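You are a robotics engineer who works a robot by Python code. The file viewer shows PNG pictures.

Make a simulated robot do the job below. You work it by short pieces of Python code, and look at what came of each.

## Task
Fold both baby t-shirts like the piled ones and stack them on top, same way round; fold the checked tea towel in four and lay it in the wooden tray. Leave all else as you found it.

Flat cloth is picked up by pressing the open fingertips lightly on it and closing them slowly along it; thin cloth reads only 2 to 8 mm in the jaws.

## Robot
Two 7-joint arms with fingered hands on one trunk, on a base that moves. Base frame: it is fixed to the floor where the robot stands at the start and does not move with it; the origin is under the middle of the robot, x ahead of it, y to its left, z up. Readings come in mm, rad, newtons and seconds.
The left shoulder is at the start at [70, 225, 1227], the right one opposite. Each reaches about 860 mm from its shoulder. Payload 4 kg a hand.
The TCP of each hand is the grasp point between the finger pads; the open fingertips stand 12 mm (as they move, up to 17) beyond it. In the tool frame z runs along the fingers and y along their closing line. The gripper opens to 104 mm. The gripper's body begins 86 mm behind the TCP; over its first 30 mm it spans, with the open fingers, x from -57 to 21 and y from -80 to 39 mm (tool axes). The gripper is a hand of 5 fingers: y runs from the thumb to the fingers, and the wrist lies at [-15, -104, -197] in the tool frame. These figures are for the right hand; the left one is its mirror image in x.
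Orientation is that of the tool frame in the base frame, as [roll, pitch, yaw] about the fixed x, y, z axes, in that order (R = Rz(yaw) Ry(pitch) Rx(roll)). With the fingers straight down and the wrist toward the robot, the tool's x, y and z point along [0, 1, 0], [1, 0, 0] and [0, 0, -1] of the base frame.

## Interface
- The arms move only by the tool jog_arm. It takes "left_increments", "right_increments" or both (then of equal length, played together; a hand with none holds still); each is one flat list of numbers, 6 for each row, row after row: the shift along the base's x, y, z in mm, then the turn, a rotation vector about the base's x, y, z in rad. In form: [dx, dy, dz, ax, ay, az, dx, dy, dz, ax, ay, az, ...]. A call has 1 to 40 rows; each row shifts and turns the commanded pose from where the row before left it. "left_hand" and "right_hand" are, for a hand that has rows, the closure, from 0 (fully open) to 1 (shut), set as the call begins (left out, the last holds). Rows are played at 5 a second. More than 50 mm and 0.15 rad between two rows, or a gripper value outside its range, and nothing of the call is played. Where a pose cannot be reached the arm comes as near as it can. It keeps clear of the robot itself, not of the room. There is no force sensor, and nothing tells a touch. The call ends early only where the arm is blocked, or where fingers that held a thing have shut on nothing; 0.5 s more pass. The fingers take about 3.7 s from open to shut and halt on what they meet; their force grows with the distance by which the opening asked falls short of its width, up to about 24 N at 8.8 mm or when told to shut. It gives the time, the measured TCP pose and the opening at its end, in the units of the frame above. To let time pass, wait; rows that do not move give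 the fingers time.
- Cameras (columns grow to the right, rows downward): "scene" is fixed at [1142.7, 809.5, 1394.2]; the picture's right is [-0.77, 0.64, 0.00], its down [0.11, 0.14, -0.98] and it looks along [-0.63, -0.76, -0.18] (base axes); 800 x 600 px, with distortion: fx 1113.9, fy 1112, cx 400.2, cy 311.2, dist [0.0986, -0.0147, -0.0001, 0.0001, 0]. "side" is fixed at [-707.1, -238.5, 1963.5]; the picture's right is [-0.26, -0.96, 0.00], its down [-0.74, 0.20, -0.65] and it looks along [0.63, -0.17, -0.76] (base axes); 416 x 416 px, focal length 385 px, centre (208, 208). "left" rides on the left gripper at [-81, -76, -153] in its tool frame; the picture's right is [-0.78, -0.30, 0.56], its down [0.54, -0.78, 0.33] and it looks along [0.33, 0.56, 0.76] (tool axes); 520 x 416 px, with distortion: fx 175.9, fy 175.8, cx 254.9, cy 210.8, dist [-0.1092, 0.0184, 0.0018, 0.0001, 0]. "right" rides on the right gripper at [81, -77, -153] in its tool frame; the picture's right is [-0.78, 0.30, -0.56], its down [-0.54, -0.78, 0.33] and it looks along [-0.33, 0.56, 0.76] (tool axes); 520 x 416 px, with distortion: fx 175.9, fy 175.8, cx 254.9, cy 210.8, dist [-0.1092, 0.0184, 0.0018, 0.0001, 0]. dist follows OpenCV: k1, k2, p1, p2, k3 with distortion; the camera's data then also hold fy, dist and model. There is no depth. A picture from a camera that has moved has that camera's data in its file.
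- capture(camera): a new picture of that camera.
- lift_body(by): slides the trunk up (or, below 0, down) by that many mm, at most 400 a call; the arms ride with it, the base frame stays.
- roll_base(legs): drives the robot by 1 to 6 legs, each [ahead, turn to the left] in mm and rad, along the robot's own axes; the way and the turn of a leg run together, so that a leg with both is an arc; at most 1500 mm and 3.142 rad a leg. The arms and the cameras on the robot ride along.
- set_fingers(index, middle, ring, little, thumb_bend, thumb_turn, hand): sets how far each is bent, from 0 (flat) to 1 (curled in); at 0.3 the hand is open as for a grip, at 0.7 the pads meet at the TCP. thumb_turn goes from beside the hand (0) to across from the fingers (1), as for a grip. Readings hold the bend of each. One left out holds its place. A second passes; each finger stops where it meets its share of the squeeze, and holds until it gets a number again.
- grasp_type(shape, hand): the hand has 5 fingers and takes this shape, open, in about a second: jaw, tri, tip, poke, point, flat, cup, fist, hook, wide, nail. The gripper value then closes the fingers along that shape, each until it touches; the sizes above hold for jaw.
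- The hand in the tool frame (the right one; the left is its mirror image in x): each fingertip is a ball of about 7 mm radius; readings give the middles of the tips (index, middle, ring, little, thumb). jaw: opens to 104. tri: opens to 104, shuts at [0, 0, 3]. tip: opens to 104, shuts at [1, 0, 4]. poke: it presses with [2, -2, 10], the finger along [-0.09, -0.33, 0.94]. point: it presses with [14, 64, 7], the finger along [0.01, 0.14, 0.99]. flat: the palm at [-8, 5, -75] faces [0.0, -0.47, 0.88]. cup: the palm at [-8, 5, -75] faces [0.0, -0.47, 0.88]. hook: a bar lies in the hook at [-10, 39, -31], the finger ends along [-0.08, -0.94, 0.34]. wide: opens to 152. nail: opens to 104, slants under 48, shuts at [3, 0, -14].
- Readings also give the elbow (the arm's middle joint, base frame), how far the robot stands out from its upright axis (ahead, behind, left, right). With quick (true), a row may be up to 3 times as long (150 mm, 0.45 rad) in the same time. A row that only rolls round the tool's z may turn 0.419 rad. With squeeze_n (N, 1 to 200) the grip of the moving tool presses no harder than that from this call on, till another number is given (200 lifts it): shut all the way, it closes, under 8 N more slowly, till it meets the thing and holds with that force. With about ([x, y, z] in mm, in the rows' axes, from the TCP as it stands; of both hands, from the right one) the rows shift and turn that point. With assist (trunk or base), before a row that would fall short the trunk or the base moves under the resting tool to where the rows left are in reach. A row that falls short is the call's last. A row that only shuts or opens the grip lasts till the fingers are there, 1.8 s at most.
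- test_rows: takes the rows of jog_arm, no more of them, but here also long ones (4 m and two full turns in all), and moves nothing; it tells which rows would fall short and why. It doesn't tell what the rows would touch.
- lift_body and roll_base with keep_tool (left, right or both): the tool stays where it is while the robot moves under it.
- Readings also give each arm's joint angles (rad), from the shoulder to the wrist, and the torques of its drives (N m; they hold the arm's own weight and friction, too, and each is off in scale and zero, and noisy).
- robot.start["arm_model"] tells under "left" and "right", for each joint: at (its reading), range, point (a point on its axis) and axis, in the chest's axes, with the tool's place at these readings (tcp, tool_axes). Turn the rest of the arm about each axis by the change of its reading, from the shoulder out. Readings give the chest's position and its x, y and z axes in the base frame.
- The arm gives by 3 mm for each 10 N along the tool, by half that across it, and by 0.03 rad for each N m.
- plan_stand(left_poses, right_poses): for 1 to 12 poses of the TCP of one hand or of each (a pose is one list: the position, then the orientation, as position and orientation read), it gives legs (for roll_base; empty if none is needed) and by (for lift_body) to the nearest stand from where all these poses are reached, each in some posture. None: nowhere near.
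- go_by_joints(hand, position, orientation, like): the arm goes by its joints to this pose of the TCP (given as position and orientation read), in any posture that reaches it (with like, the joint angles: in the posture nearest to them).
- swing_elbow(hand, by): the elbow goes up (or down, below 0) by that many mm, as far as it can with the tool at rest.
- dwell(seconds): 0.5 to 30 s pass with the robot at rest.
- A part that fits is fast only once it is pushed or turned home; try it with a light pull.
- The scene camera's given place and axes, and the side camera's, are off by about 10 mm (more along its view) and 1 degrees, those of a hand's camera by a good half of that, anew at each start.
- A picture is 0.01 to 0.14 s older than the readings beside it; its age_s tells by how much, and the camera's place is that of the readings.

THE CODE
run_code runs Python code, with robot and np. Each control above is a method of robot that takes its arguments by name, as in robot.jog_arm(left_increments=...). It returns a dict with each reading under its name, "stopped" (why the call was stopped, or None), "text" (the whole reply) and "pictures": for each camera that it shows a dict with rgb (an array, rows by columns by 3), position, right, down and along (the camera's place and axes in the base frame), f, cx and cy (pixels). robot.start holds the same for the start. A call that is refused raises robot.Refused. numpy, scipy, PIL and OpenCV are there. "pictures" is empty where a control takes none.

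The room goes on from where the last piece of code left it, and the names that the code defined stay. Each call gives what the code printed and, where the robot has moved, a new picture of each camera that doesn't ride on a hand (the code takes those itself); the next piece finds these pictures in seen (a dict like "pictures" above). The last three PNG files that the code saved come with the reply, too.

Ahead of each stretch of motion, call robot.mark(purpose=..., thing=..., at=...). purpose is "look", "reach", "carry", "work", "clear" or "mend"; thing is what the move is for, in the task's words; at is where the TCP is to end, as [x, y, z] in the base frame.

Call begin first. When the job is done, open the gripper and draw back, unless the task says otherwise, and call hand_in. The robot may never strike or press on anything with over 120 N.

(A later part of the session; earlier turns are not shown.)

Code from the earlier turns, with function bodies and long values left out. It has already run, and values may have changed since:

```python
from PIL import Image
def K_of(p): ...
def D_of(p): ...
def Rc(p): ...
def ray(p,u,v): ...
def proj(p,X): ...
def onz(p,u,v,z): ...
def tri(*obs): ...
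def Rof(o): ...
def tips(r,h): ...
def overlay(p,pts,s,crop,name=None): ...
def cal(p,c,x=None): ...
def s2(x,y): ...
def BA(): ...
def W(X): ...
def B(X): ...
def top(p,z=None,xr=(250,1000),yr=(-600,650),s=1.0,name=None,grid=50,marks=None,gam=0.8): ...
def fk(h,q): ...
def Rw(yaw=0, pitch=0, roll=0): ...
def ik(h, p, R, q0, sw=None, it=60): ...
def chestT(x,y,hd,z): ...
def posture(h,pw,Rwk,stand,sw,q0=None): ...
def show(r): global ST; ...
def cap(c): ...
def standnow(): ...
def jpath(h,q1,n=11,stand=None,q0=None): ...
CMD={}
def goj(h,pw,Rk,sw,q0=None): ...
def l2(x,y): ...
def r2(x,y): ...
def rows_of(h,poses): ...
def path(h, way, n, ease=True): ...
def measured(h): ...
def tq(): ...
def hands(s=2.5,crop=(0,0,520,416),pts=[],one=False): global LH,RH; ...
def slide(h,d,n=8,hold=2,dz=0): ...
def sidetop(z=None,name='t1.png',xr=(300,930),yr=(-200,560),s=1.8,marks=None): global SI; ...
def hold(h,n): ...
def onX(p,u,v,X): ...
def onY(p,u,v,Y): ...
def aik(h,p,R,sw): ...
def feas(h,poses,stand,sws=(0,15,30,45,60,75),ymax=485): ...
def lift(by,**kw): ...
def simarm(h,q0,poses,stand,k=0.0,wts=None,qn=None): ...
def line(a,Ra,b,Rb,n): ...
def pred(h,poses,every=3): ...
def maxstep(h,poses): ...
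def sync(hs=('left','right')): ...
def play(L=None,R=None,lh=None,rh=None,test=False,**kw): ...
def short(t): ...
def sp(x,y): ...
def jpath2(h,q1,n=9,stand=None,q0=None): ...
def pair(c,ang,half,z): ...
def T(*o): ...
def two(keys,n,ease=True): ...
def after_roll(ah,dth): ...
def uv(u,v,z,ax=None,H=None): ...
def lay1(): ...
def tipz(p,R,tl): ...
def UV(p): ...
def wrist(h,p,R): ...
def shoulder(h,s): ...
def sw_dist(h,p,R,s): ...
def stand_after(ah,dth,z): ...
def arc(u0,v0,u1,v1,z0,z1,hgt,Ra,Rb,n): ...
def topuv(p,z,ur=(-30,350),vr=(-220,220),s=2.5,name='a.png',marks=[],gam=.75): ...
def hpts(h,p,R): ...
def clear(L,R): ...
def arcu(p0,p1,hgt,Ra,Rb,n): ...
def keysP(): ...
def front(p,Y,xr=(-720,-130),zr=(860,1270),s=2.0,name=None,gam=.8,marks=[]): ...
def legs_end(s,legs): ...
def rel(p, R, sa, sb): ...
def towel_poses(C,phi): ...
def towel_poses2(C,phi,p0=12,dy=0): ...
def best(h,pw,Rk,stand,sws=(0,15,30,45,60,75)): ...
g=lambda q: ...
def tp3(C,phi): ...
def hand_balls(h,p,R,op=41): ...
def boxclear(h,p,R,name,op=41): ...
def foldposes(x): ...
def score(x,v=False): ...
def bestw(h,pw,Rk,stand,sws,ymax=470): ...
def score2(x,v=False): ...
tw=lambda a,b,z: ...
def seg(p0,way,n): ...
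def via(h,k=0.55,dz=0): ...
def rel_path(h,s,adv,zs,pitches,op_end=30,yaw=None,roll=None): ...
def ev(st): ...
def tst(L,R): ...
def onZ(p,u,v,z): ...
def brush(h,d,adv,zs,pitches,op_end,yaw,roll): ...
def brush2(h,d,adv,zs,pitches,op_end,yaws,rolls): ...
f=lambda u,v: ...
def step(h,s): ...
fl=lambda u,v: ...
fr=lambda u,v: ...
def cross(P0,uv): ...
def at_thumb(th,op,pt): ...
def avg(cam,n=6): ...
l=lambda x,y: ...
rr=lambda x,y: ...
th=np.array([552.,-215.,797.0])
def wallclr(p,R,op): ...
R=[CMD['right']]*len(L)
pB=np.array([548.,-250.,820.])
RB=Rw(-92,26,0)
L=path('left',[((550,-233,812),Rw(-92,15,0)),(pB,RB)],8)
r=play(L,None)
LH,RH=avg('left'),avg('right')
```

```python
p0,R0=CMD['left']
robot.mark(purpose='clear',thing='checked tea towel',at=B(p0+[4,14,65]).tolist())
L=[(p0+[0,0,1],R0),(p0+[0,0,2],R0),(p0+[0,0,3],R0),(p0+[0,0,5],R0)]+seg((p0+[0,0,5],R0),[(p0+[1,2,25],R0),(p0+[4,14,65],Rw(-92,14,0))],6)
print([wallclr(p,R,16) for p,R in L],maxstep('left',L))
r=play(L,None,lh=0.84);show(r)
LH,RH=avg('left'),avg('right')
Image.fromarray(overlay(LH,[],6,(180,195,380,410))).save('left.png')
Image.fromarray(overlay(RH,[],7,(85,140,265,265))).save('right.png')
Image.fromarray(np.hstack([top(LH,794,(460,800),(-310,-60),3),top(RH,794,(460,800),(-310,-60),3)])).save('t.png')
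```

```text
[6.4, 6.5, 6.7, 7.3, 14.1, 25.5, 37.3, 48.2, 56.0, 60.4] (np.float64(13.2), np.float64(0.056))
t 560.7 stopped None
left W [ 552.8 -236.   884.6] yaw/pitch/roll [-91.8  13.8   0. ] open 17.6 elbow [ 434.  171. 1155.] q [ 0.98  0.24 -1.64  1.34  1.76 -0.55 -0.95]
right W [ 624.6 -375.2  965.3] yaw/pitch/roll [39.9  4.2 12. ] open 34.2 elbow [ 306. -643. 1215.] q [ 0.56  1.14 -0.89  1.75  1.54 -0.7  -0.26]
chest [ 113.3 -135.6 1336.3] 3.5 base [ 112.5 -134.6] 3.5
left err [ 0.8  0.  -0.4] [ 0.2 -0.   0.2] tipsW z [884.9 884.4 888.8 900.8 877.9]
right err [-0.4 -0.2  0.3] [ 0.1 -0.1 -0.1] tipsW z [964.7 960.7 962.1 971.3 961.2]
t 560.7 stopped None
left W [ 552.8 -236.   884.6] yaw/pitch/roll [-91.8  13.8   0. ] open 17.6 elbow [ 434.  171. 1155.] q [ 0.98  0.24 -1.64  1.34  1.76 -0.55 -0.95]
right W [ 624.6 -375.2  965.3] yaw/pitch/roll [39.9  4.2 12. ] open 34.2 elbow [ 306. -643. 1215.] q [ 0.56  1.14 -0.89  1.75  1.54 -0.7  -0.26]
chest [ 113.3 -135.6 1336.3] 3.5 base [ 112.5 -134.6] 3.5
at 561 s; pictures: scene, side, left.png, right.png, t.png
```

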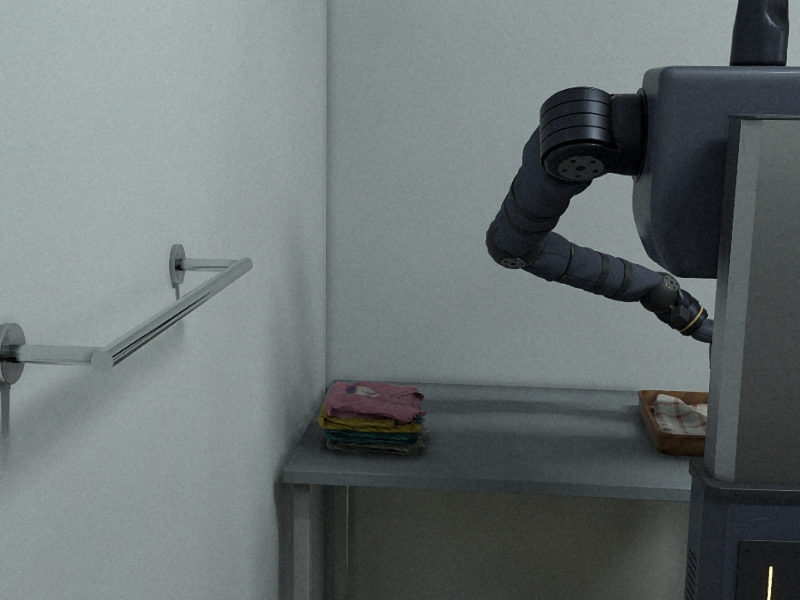

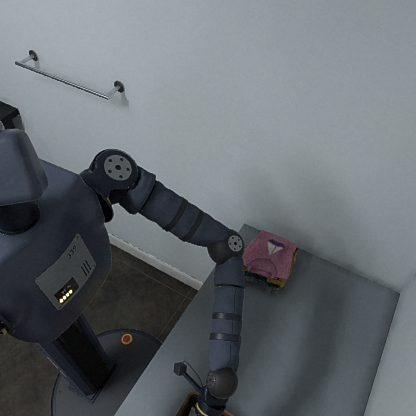

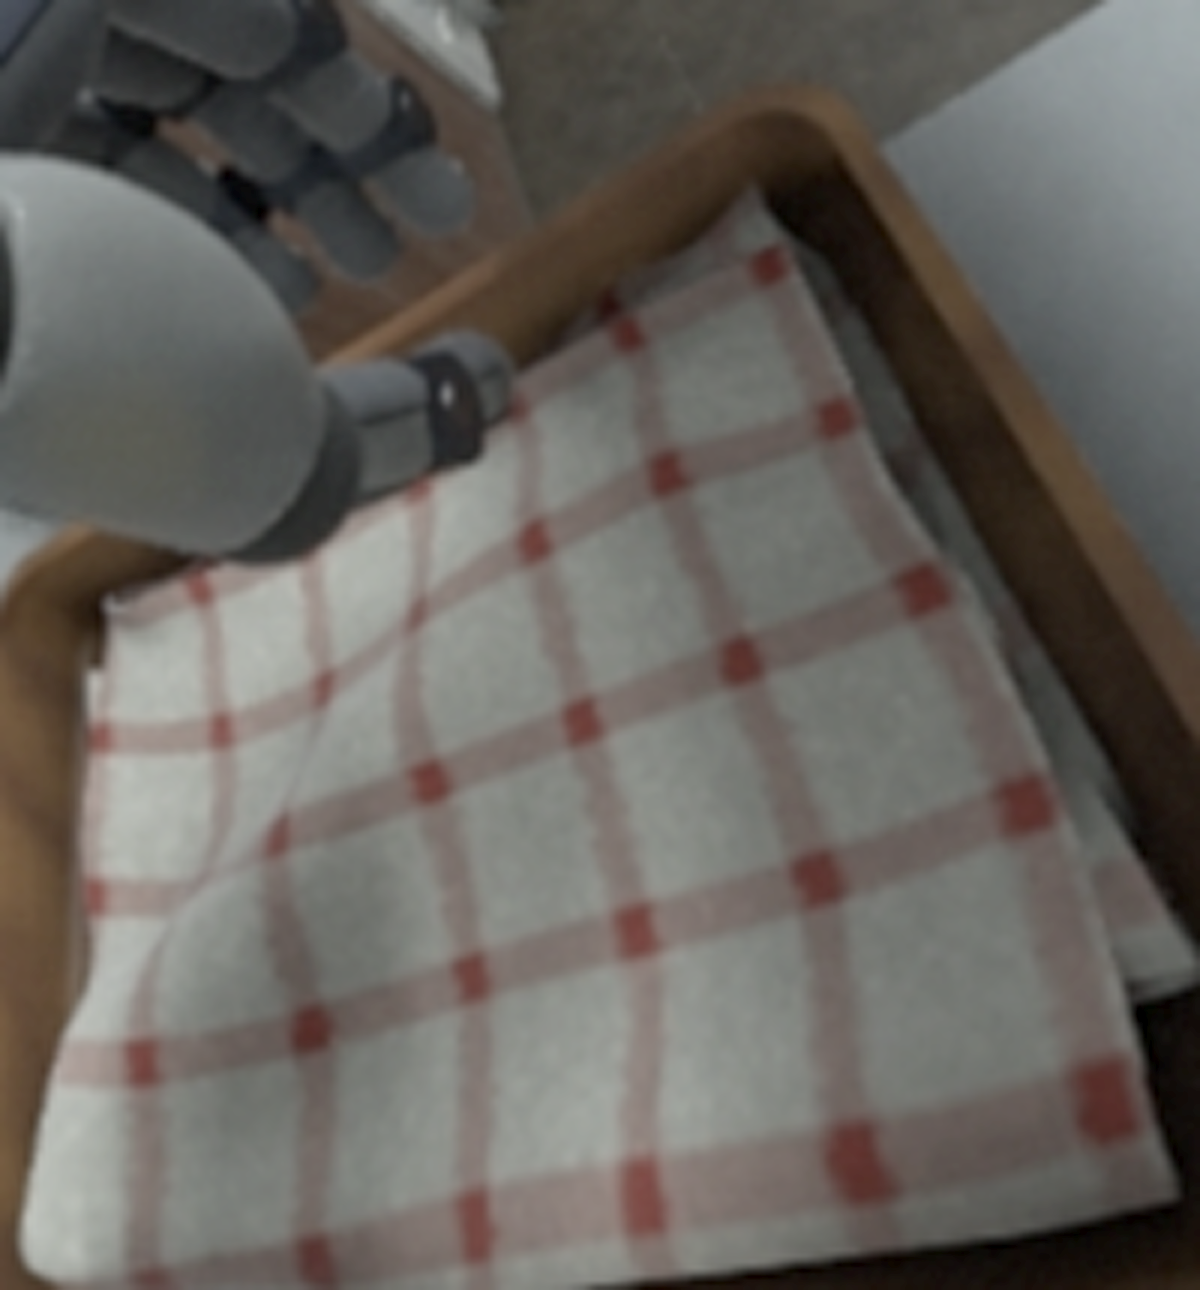

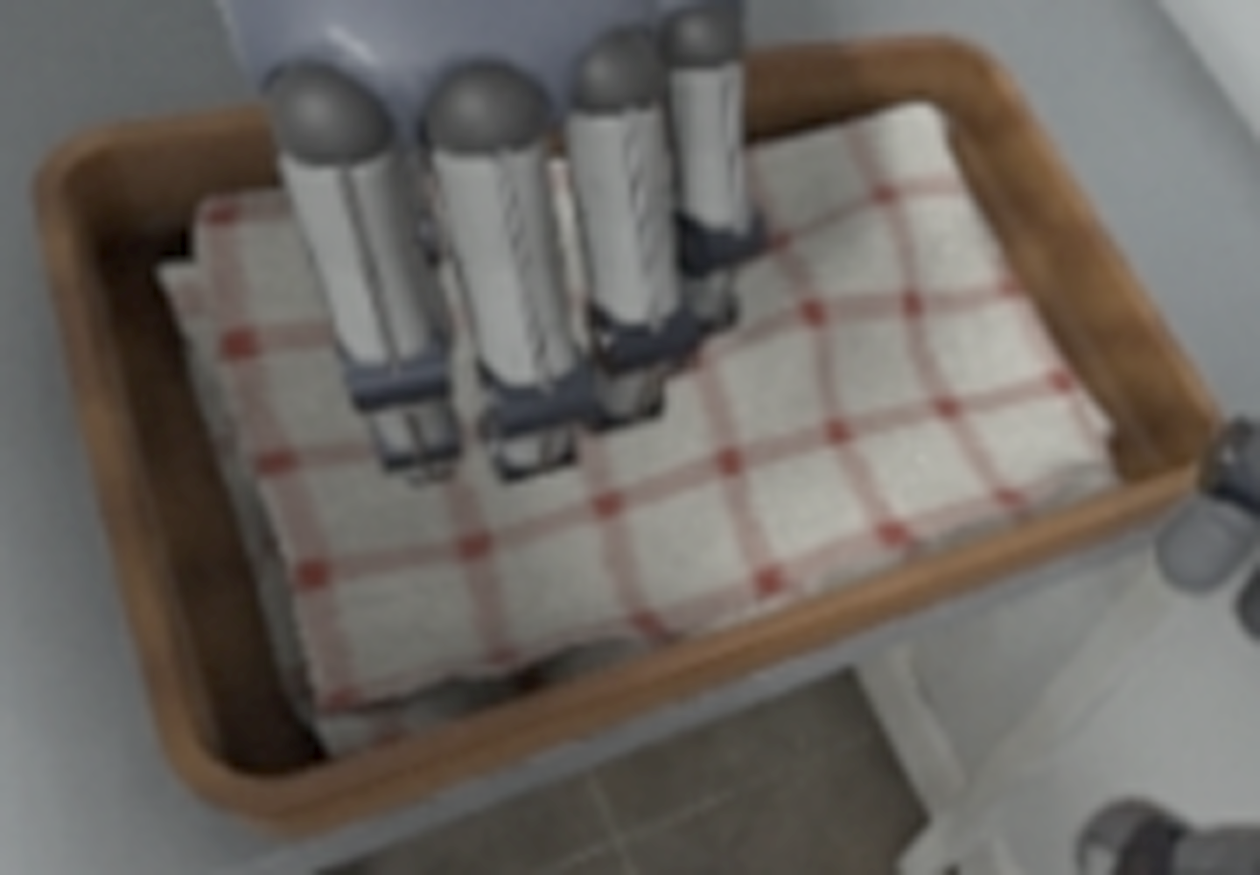

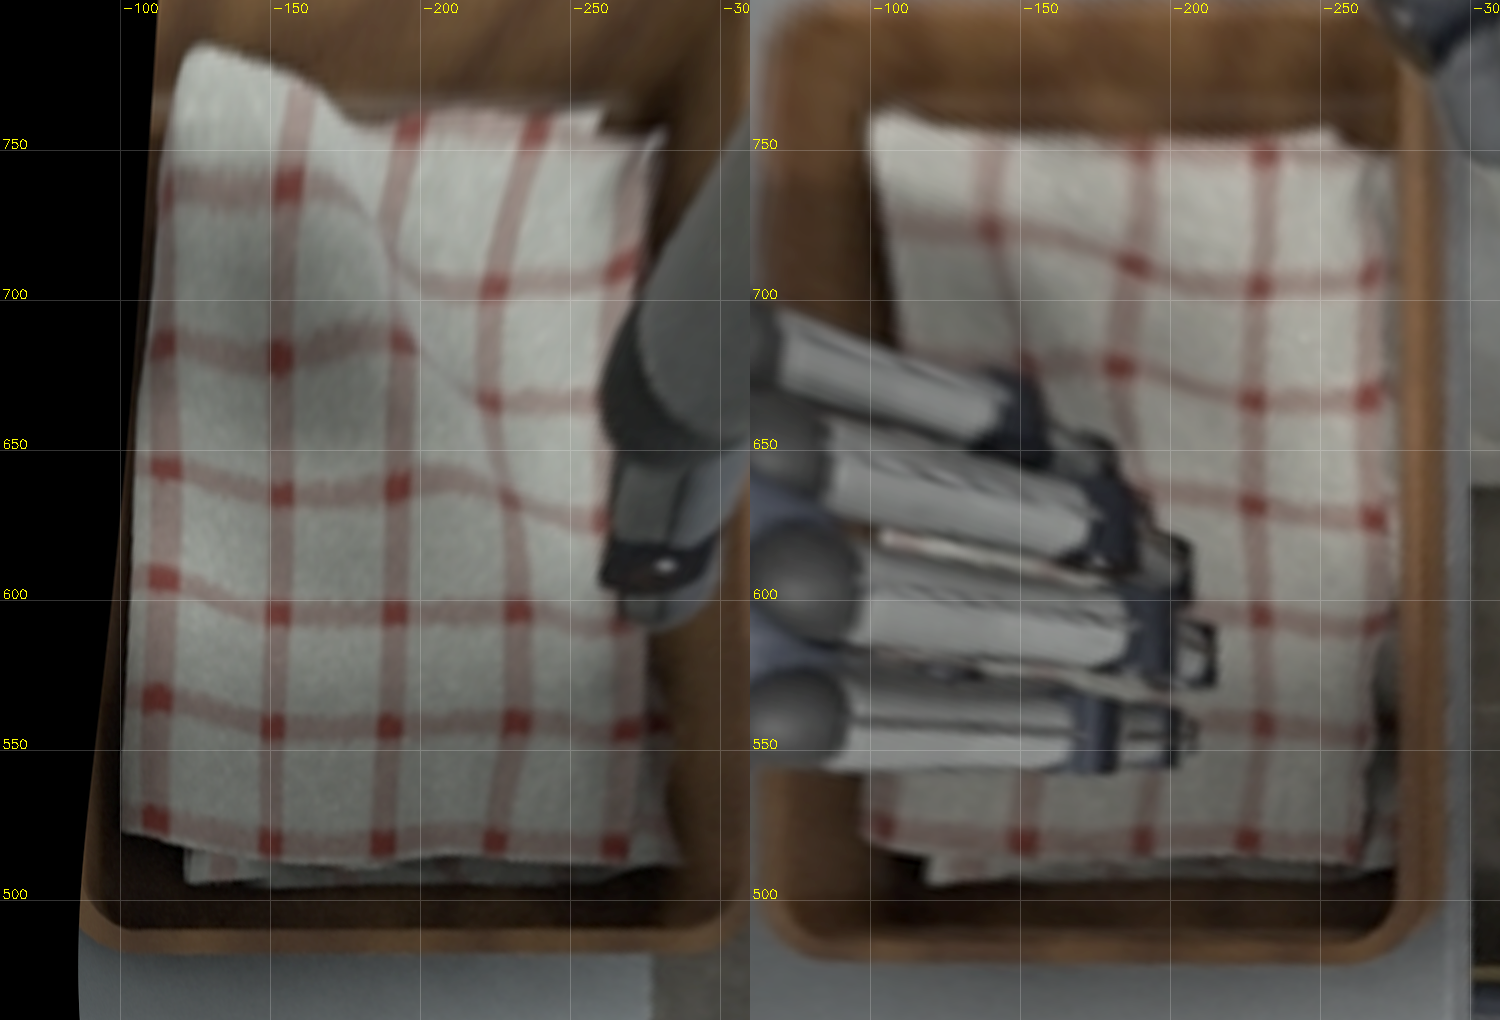

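```python
pe=np.array([560.,-70.,990.])
robot.mark(purpose='clear',thing='checked tea towel',at=B(pe).tolist())
L=path('left',[((556,-185,940),Rw(-75,10,0)),(pe,Rw(-40,8,0))],13)
R=[CMD['right']]*len(L)
t=tst(L,R);print(maxstep('left',L),t,clear(L,R))
pred('left',L,4)
if 'every row' in t:
    r=play(L,R,lh=0,rh=0);show(r)
    LH,RH=avg('left'),avg('right')
    Image.fromarray(overlay(LH,[],2.5,(0,0,520,416))).save('left.png')
    Image.fromarray(overlay(RH,[],5,(0,0,280,280))).save('right.png')
    Image.fromarray(np.hstack([top(LH,794,(460,800),(-310,-60),3),top(RH,794,(460,800),(-310,-60),3)])).save('t.png')
```

```text
(np.float64(18.6), np.float64(0.088)) every row is in reach
 [ 91.  97. 106. 115. 126. 140. 156. 172. 189. 205. 219. 232. 241.]
    left 3 [ 555. -195.  932.] E [ 449.  220. 1214.] [ 1.18  0.4  -1.8   1.65  1.27 -0.41 -0.14]
    left 7 [ 558. -134.  971.] E [ 407.  280. 1203.] [ 1.08  0.61 -1.61  1.94  0.74 -0.67  0.47]
    left 11 [560. -79. 989.] E [ 373.  314. 1197.] [ 0.99  0.74 -1.49  2.1   0.54 -0.87  0.76]
    left 12 [560. -70. 990.] E [ 368.  318. 1197.] [ 0.98  0.76 -1.48  2.12  0.51 -0.9   0.79]
t 564.0 stopped None
left W [560.1 -70.8 990.1] yaw/pitch/roll [-39.9   8.3   0. ] open 97.6 elbow [ 362.  317. 1187.] q [ 0.93  0.75 -1.43  2.12  0.51 -0.92  0.76]
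right W [ 624.6 -375.3  965.2] yaw/pitch/roll [39.9  4.2 12. ] open 103.7 elbow [ 306. -643. 1215.] q [ 0.56  1.14 -0.89  1.76  1.54 -0.7  -0.26]
chest [ 113.3 -135.6 1335.5] 3.5 base [ 112.5 -134.6] 3.5
left err [ 0.1 -0.8  0.1] [-0.2 -0.2  0.1] tipsW z [ 996.1  994.6  997.8 1015.4  980.5]
right err [-0.4 -0.3  0.2] [ 0.1 -0.1 -0.1] tipsW z [968.  963.2 964.5 978.8 958.9]
t 564.0 stopped None
left W [560.1 -70.8 990.1] yaw/pitch/roll [-39.9   8.3   0. ] open 97.6 elbow [ 362.  317. 1187.] q [ 0.93  0.75 -1.43  2.12  0.51 -0.92  0.76]
right W [ 624.6 -375.3  965.2] yaw/pitch/roll [39.9  4.2 12. ] open 103.7 elbow [ 306. -643. 1215.] q [ 0.56  1.14 -0.89  1.76  1.54 -0.7  -0.26]
chest [ 113.3 -135.6 1335.5] 3.5 base [ 112.5 -134.6] 3.5
at 565 s; pictures: scene, side, left.png, right.png, t.png
```

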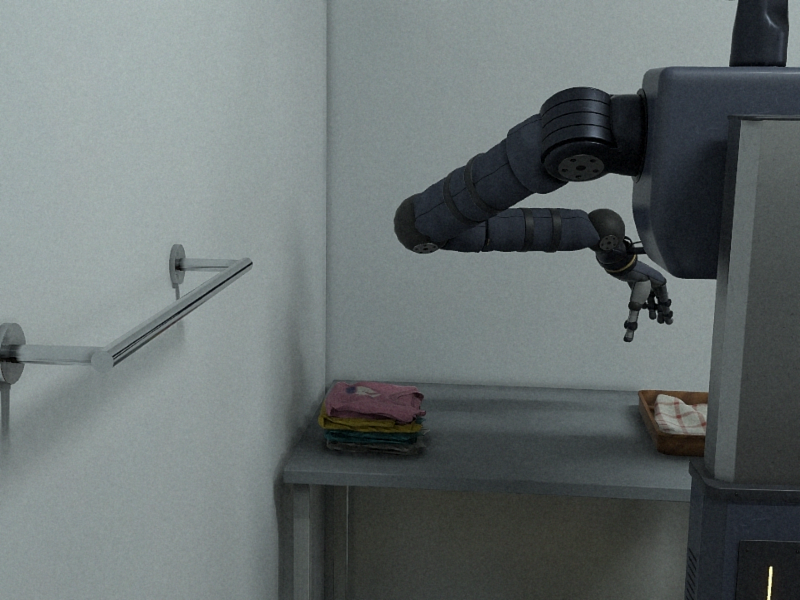

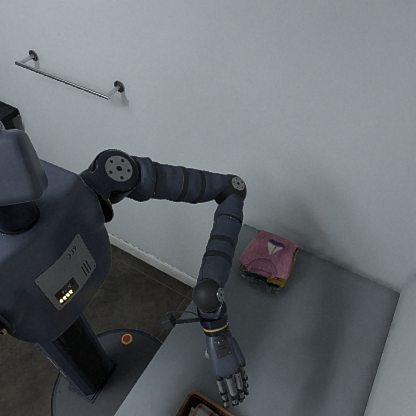

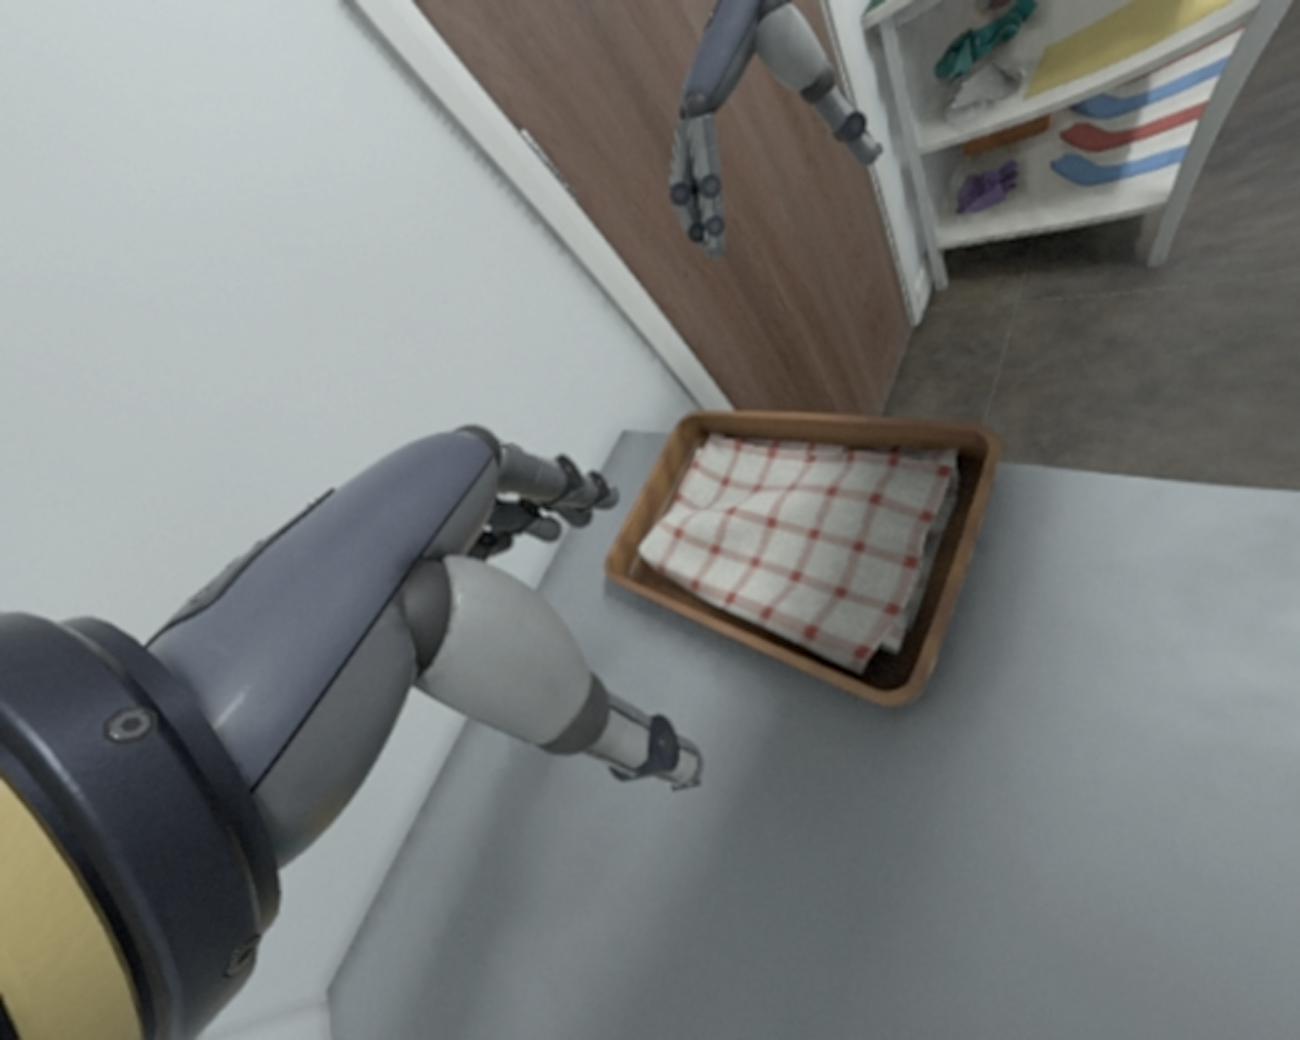

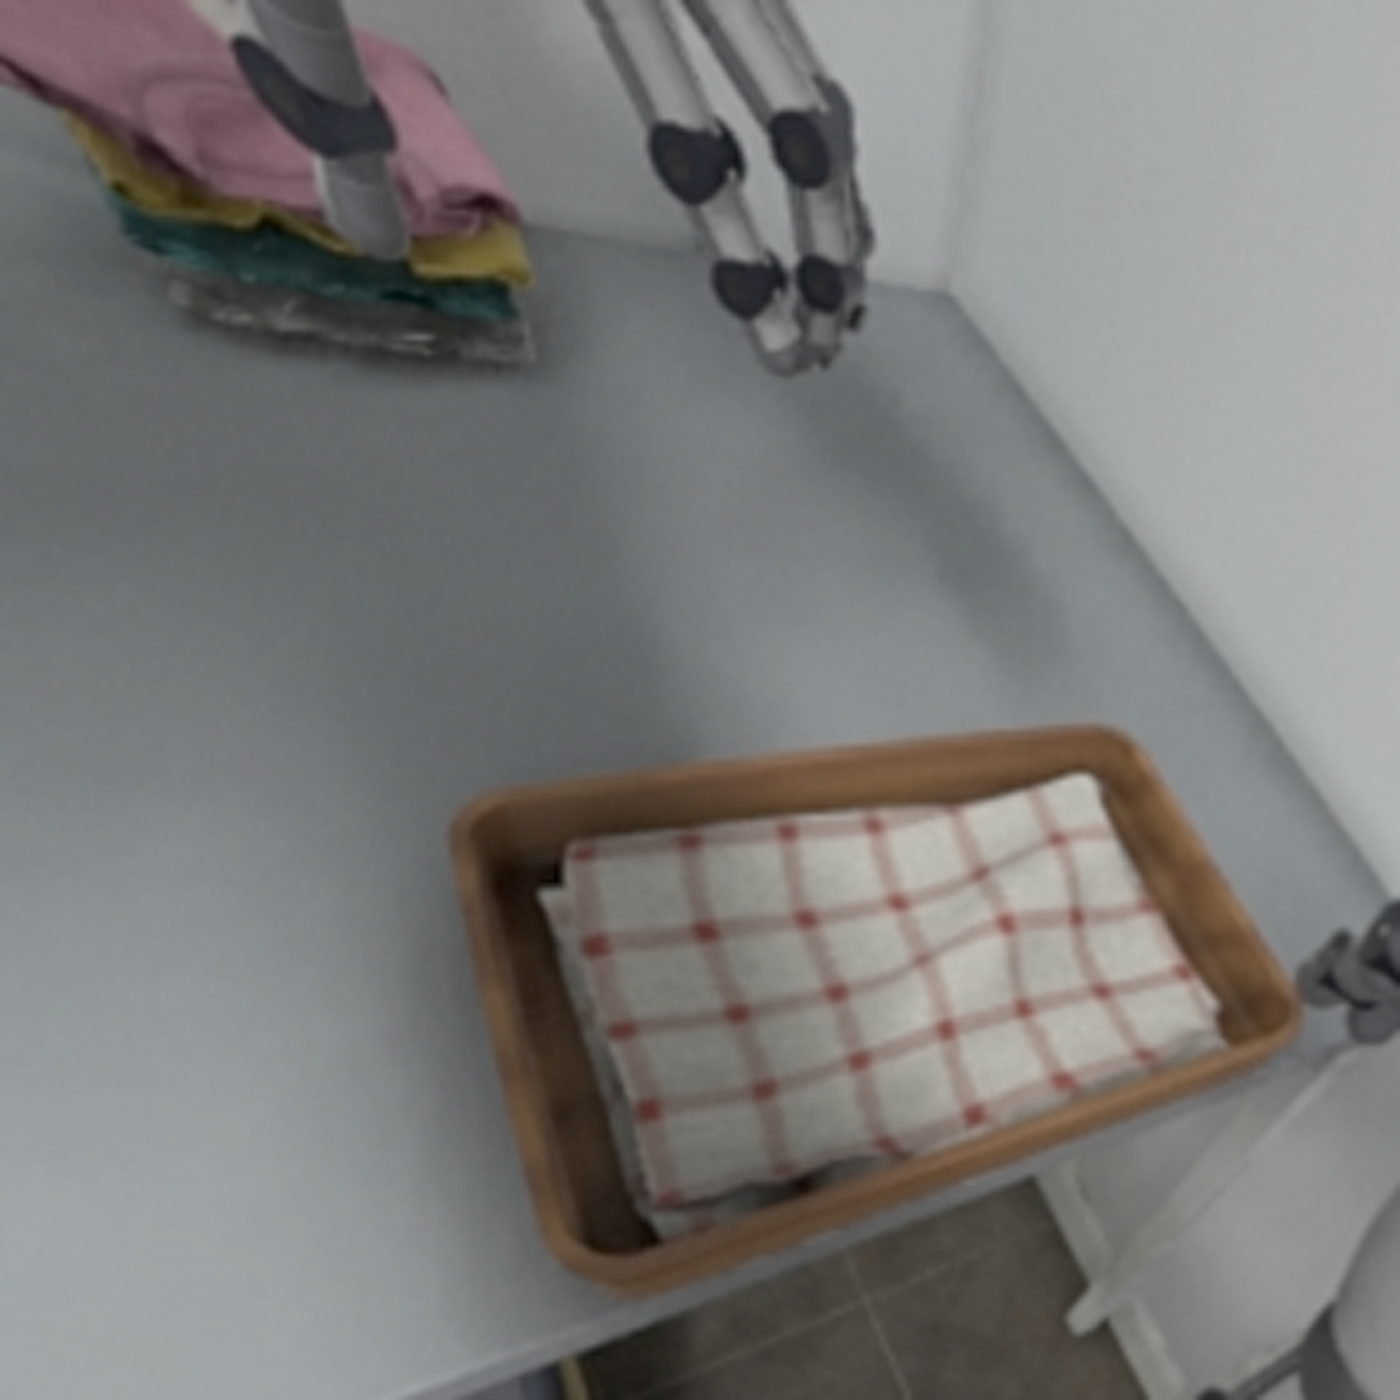

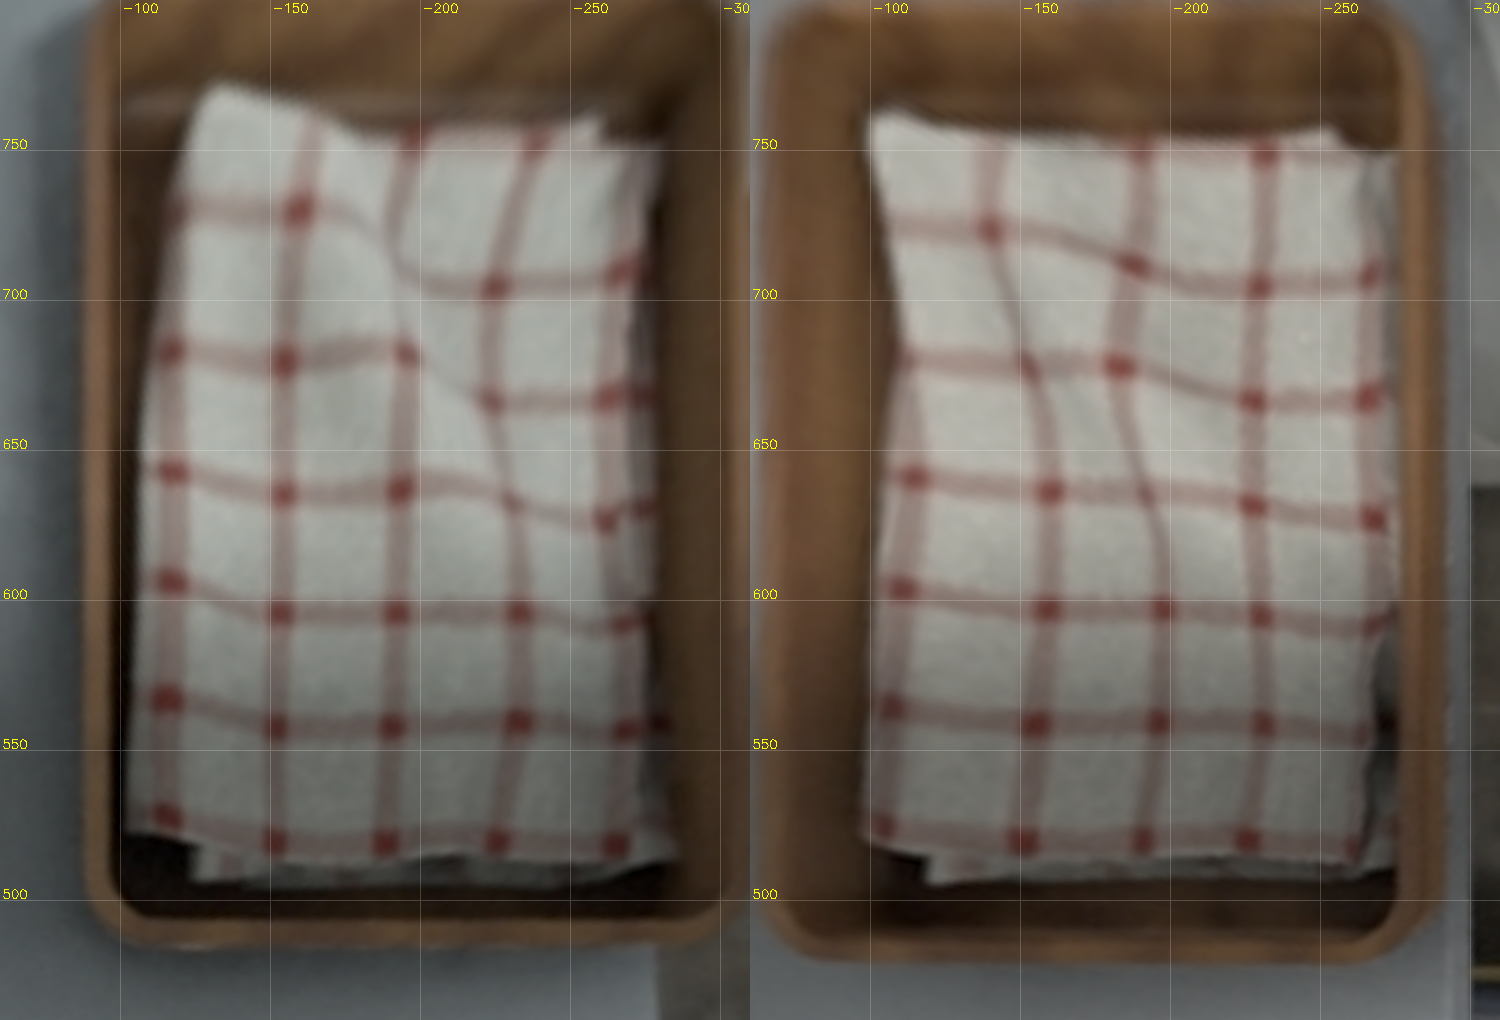

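```python
ps=[cap('scene') for _ in range(6)]
a=np.mean([np.asarray(q['rgb'],float) for q in ps],0)
a=(np.clip(a/255*1.7,0,1)**0.85*255).astype(np.uint8)
Image.fromarray(a[365:470,295:450]).resize((1240,840),Image.BICUBIC).save('pile.png')
ps=[cap('side') for _ in range(6)]
a=np.mean([np.asarray(q['rgb'],float) for q in ps],0)
a=(np.clip(a/255*1.5,0,1)**0.85*255).astype(np.uint8)
b=np.asarray(robot.start['pictures']['side']['rgb'],float);b=(np.clip(b/255*1.5,0,1)**0.85*255).astype(np.uint8)
Image.fromarray(np.hstack([b[215:310,225:320],a[215:310,225:320]])).resize((1520,760),Image.BICUBIC).save('pile_side.png')
```

```text
at 569 s; pictures: pile.png, pile_side.png
```

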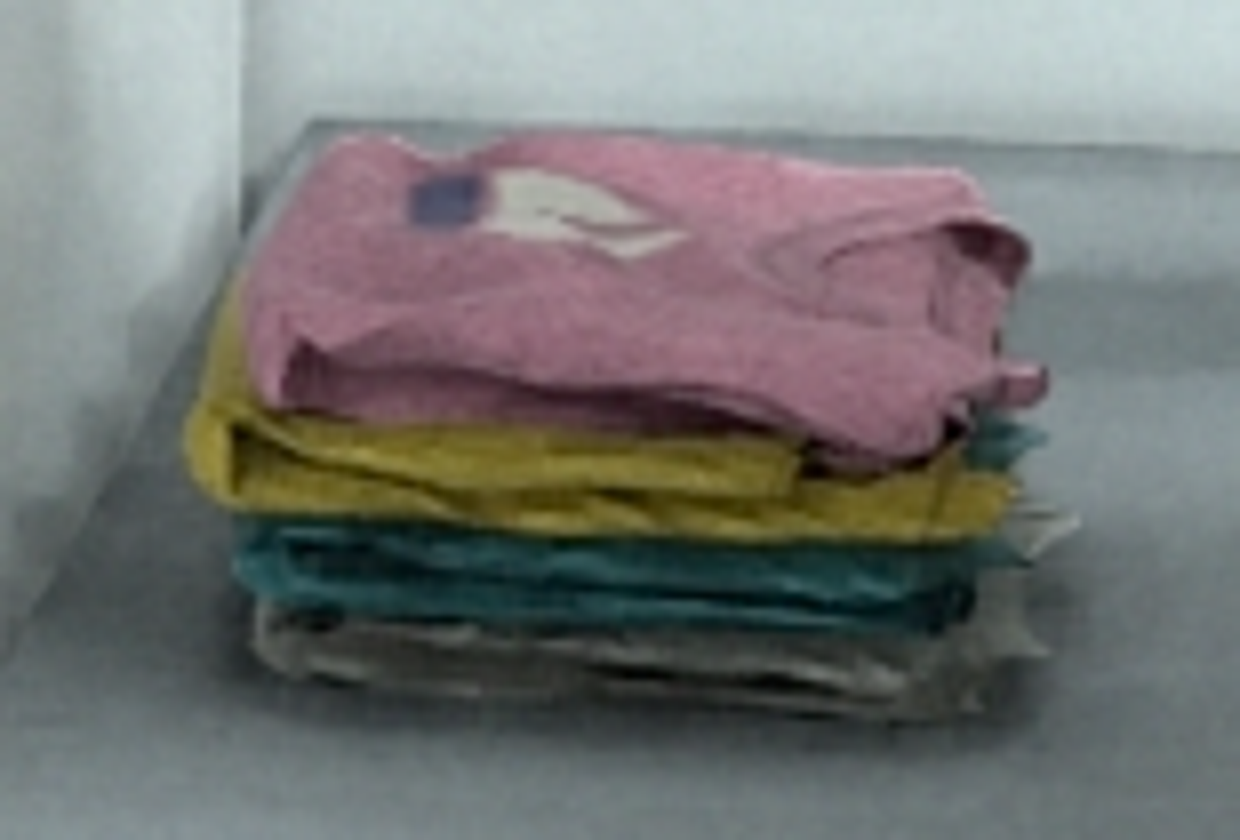

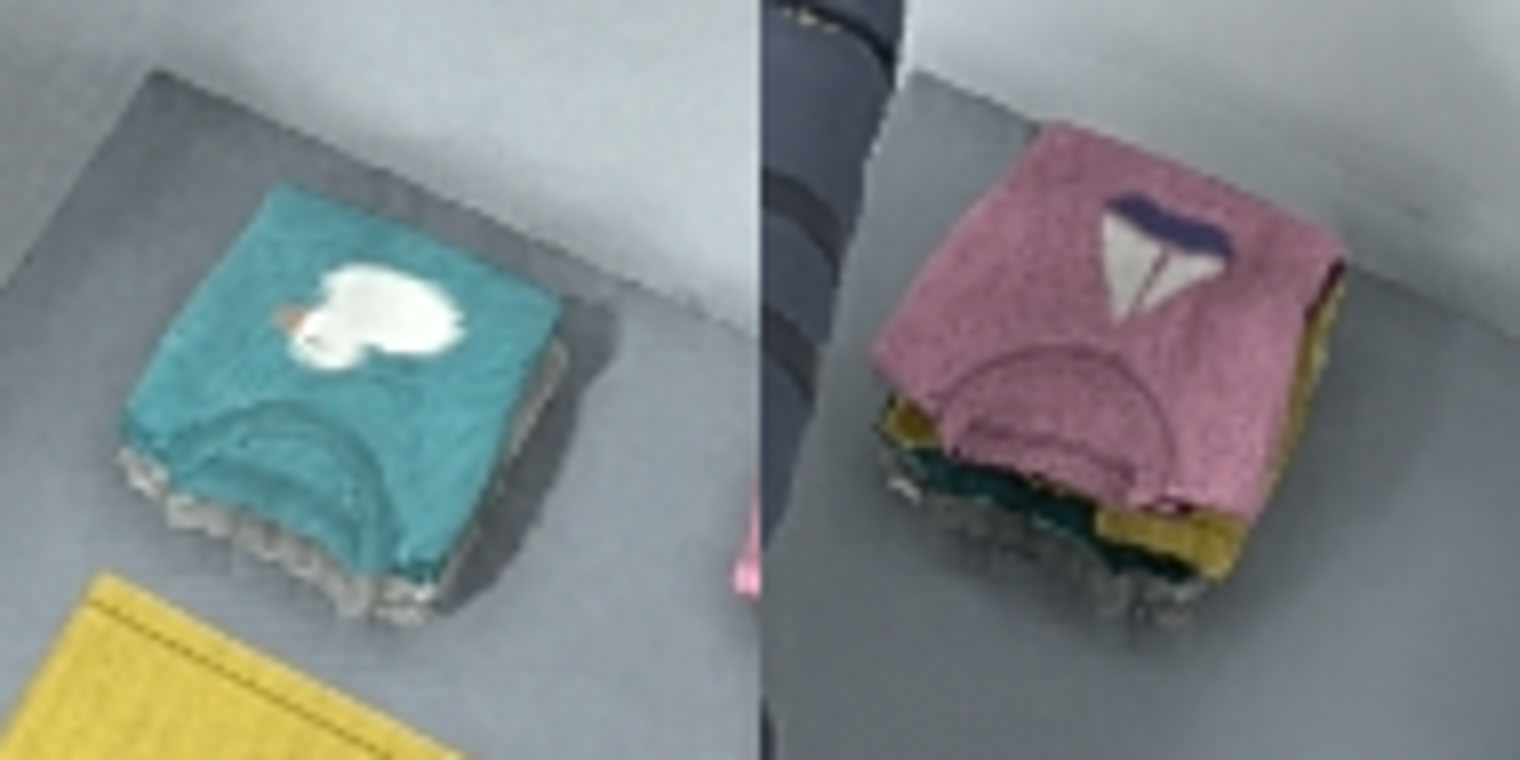

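Request:
hand_in()

```text
Handed in.
```

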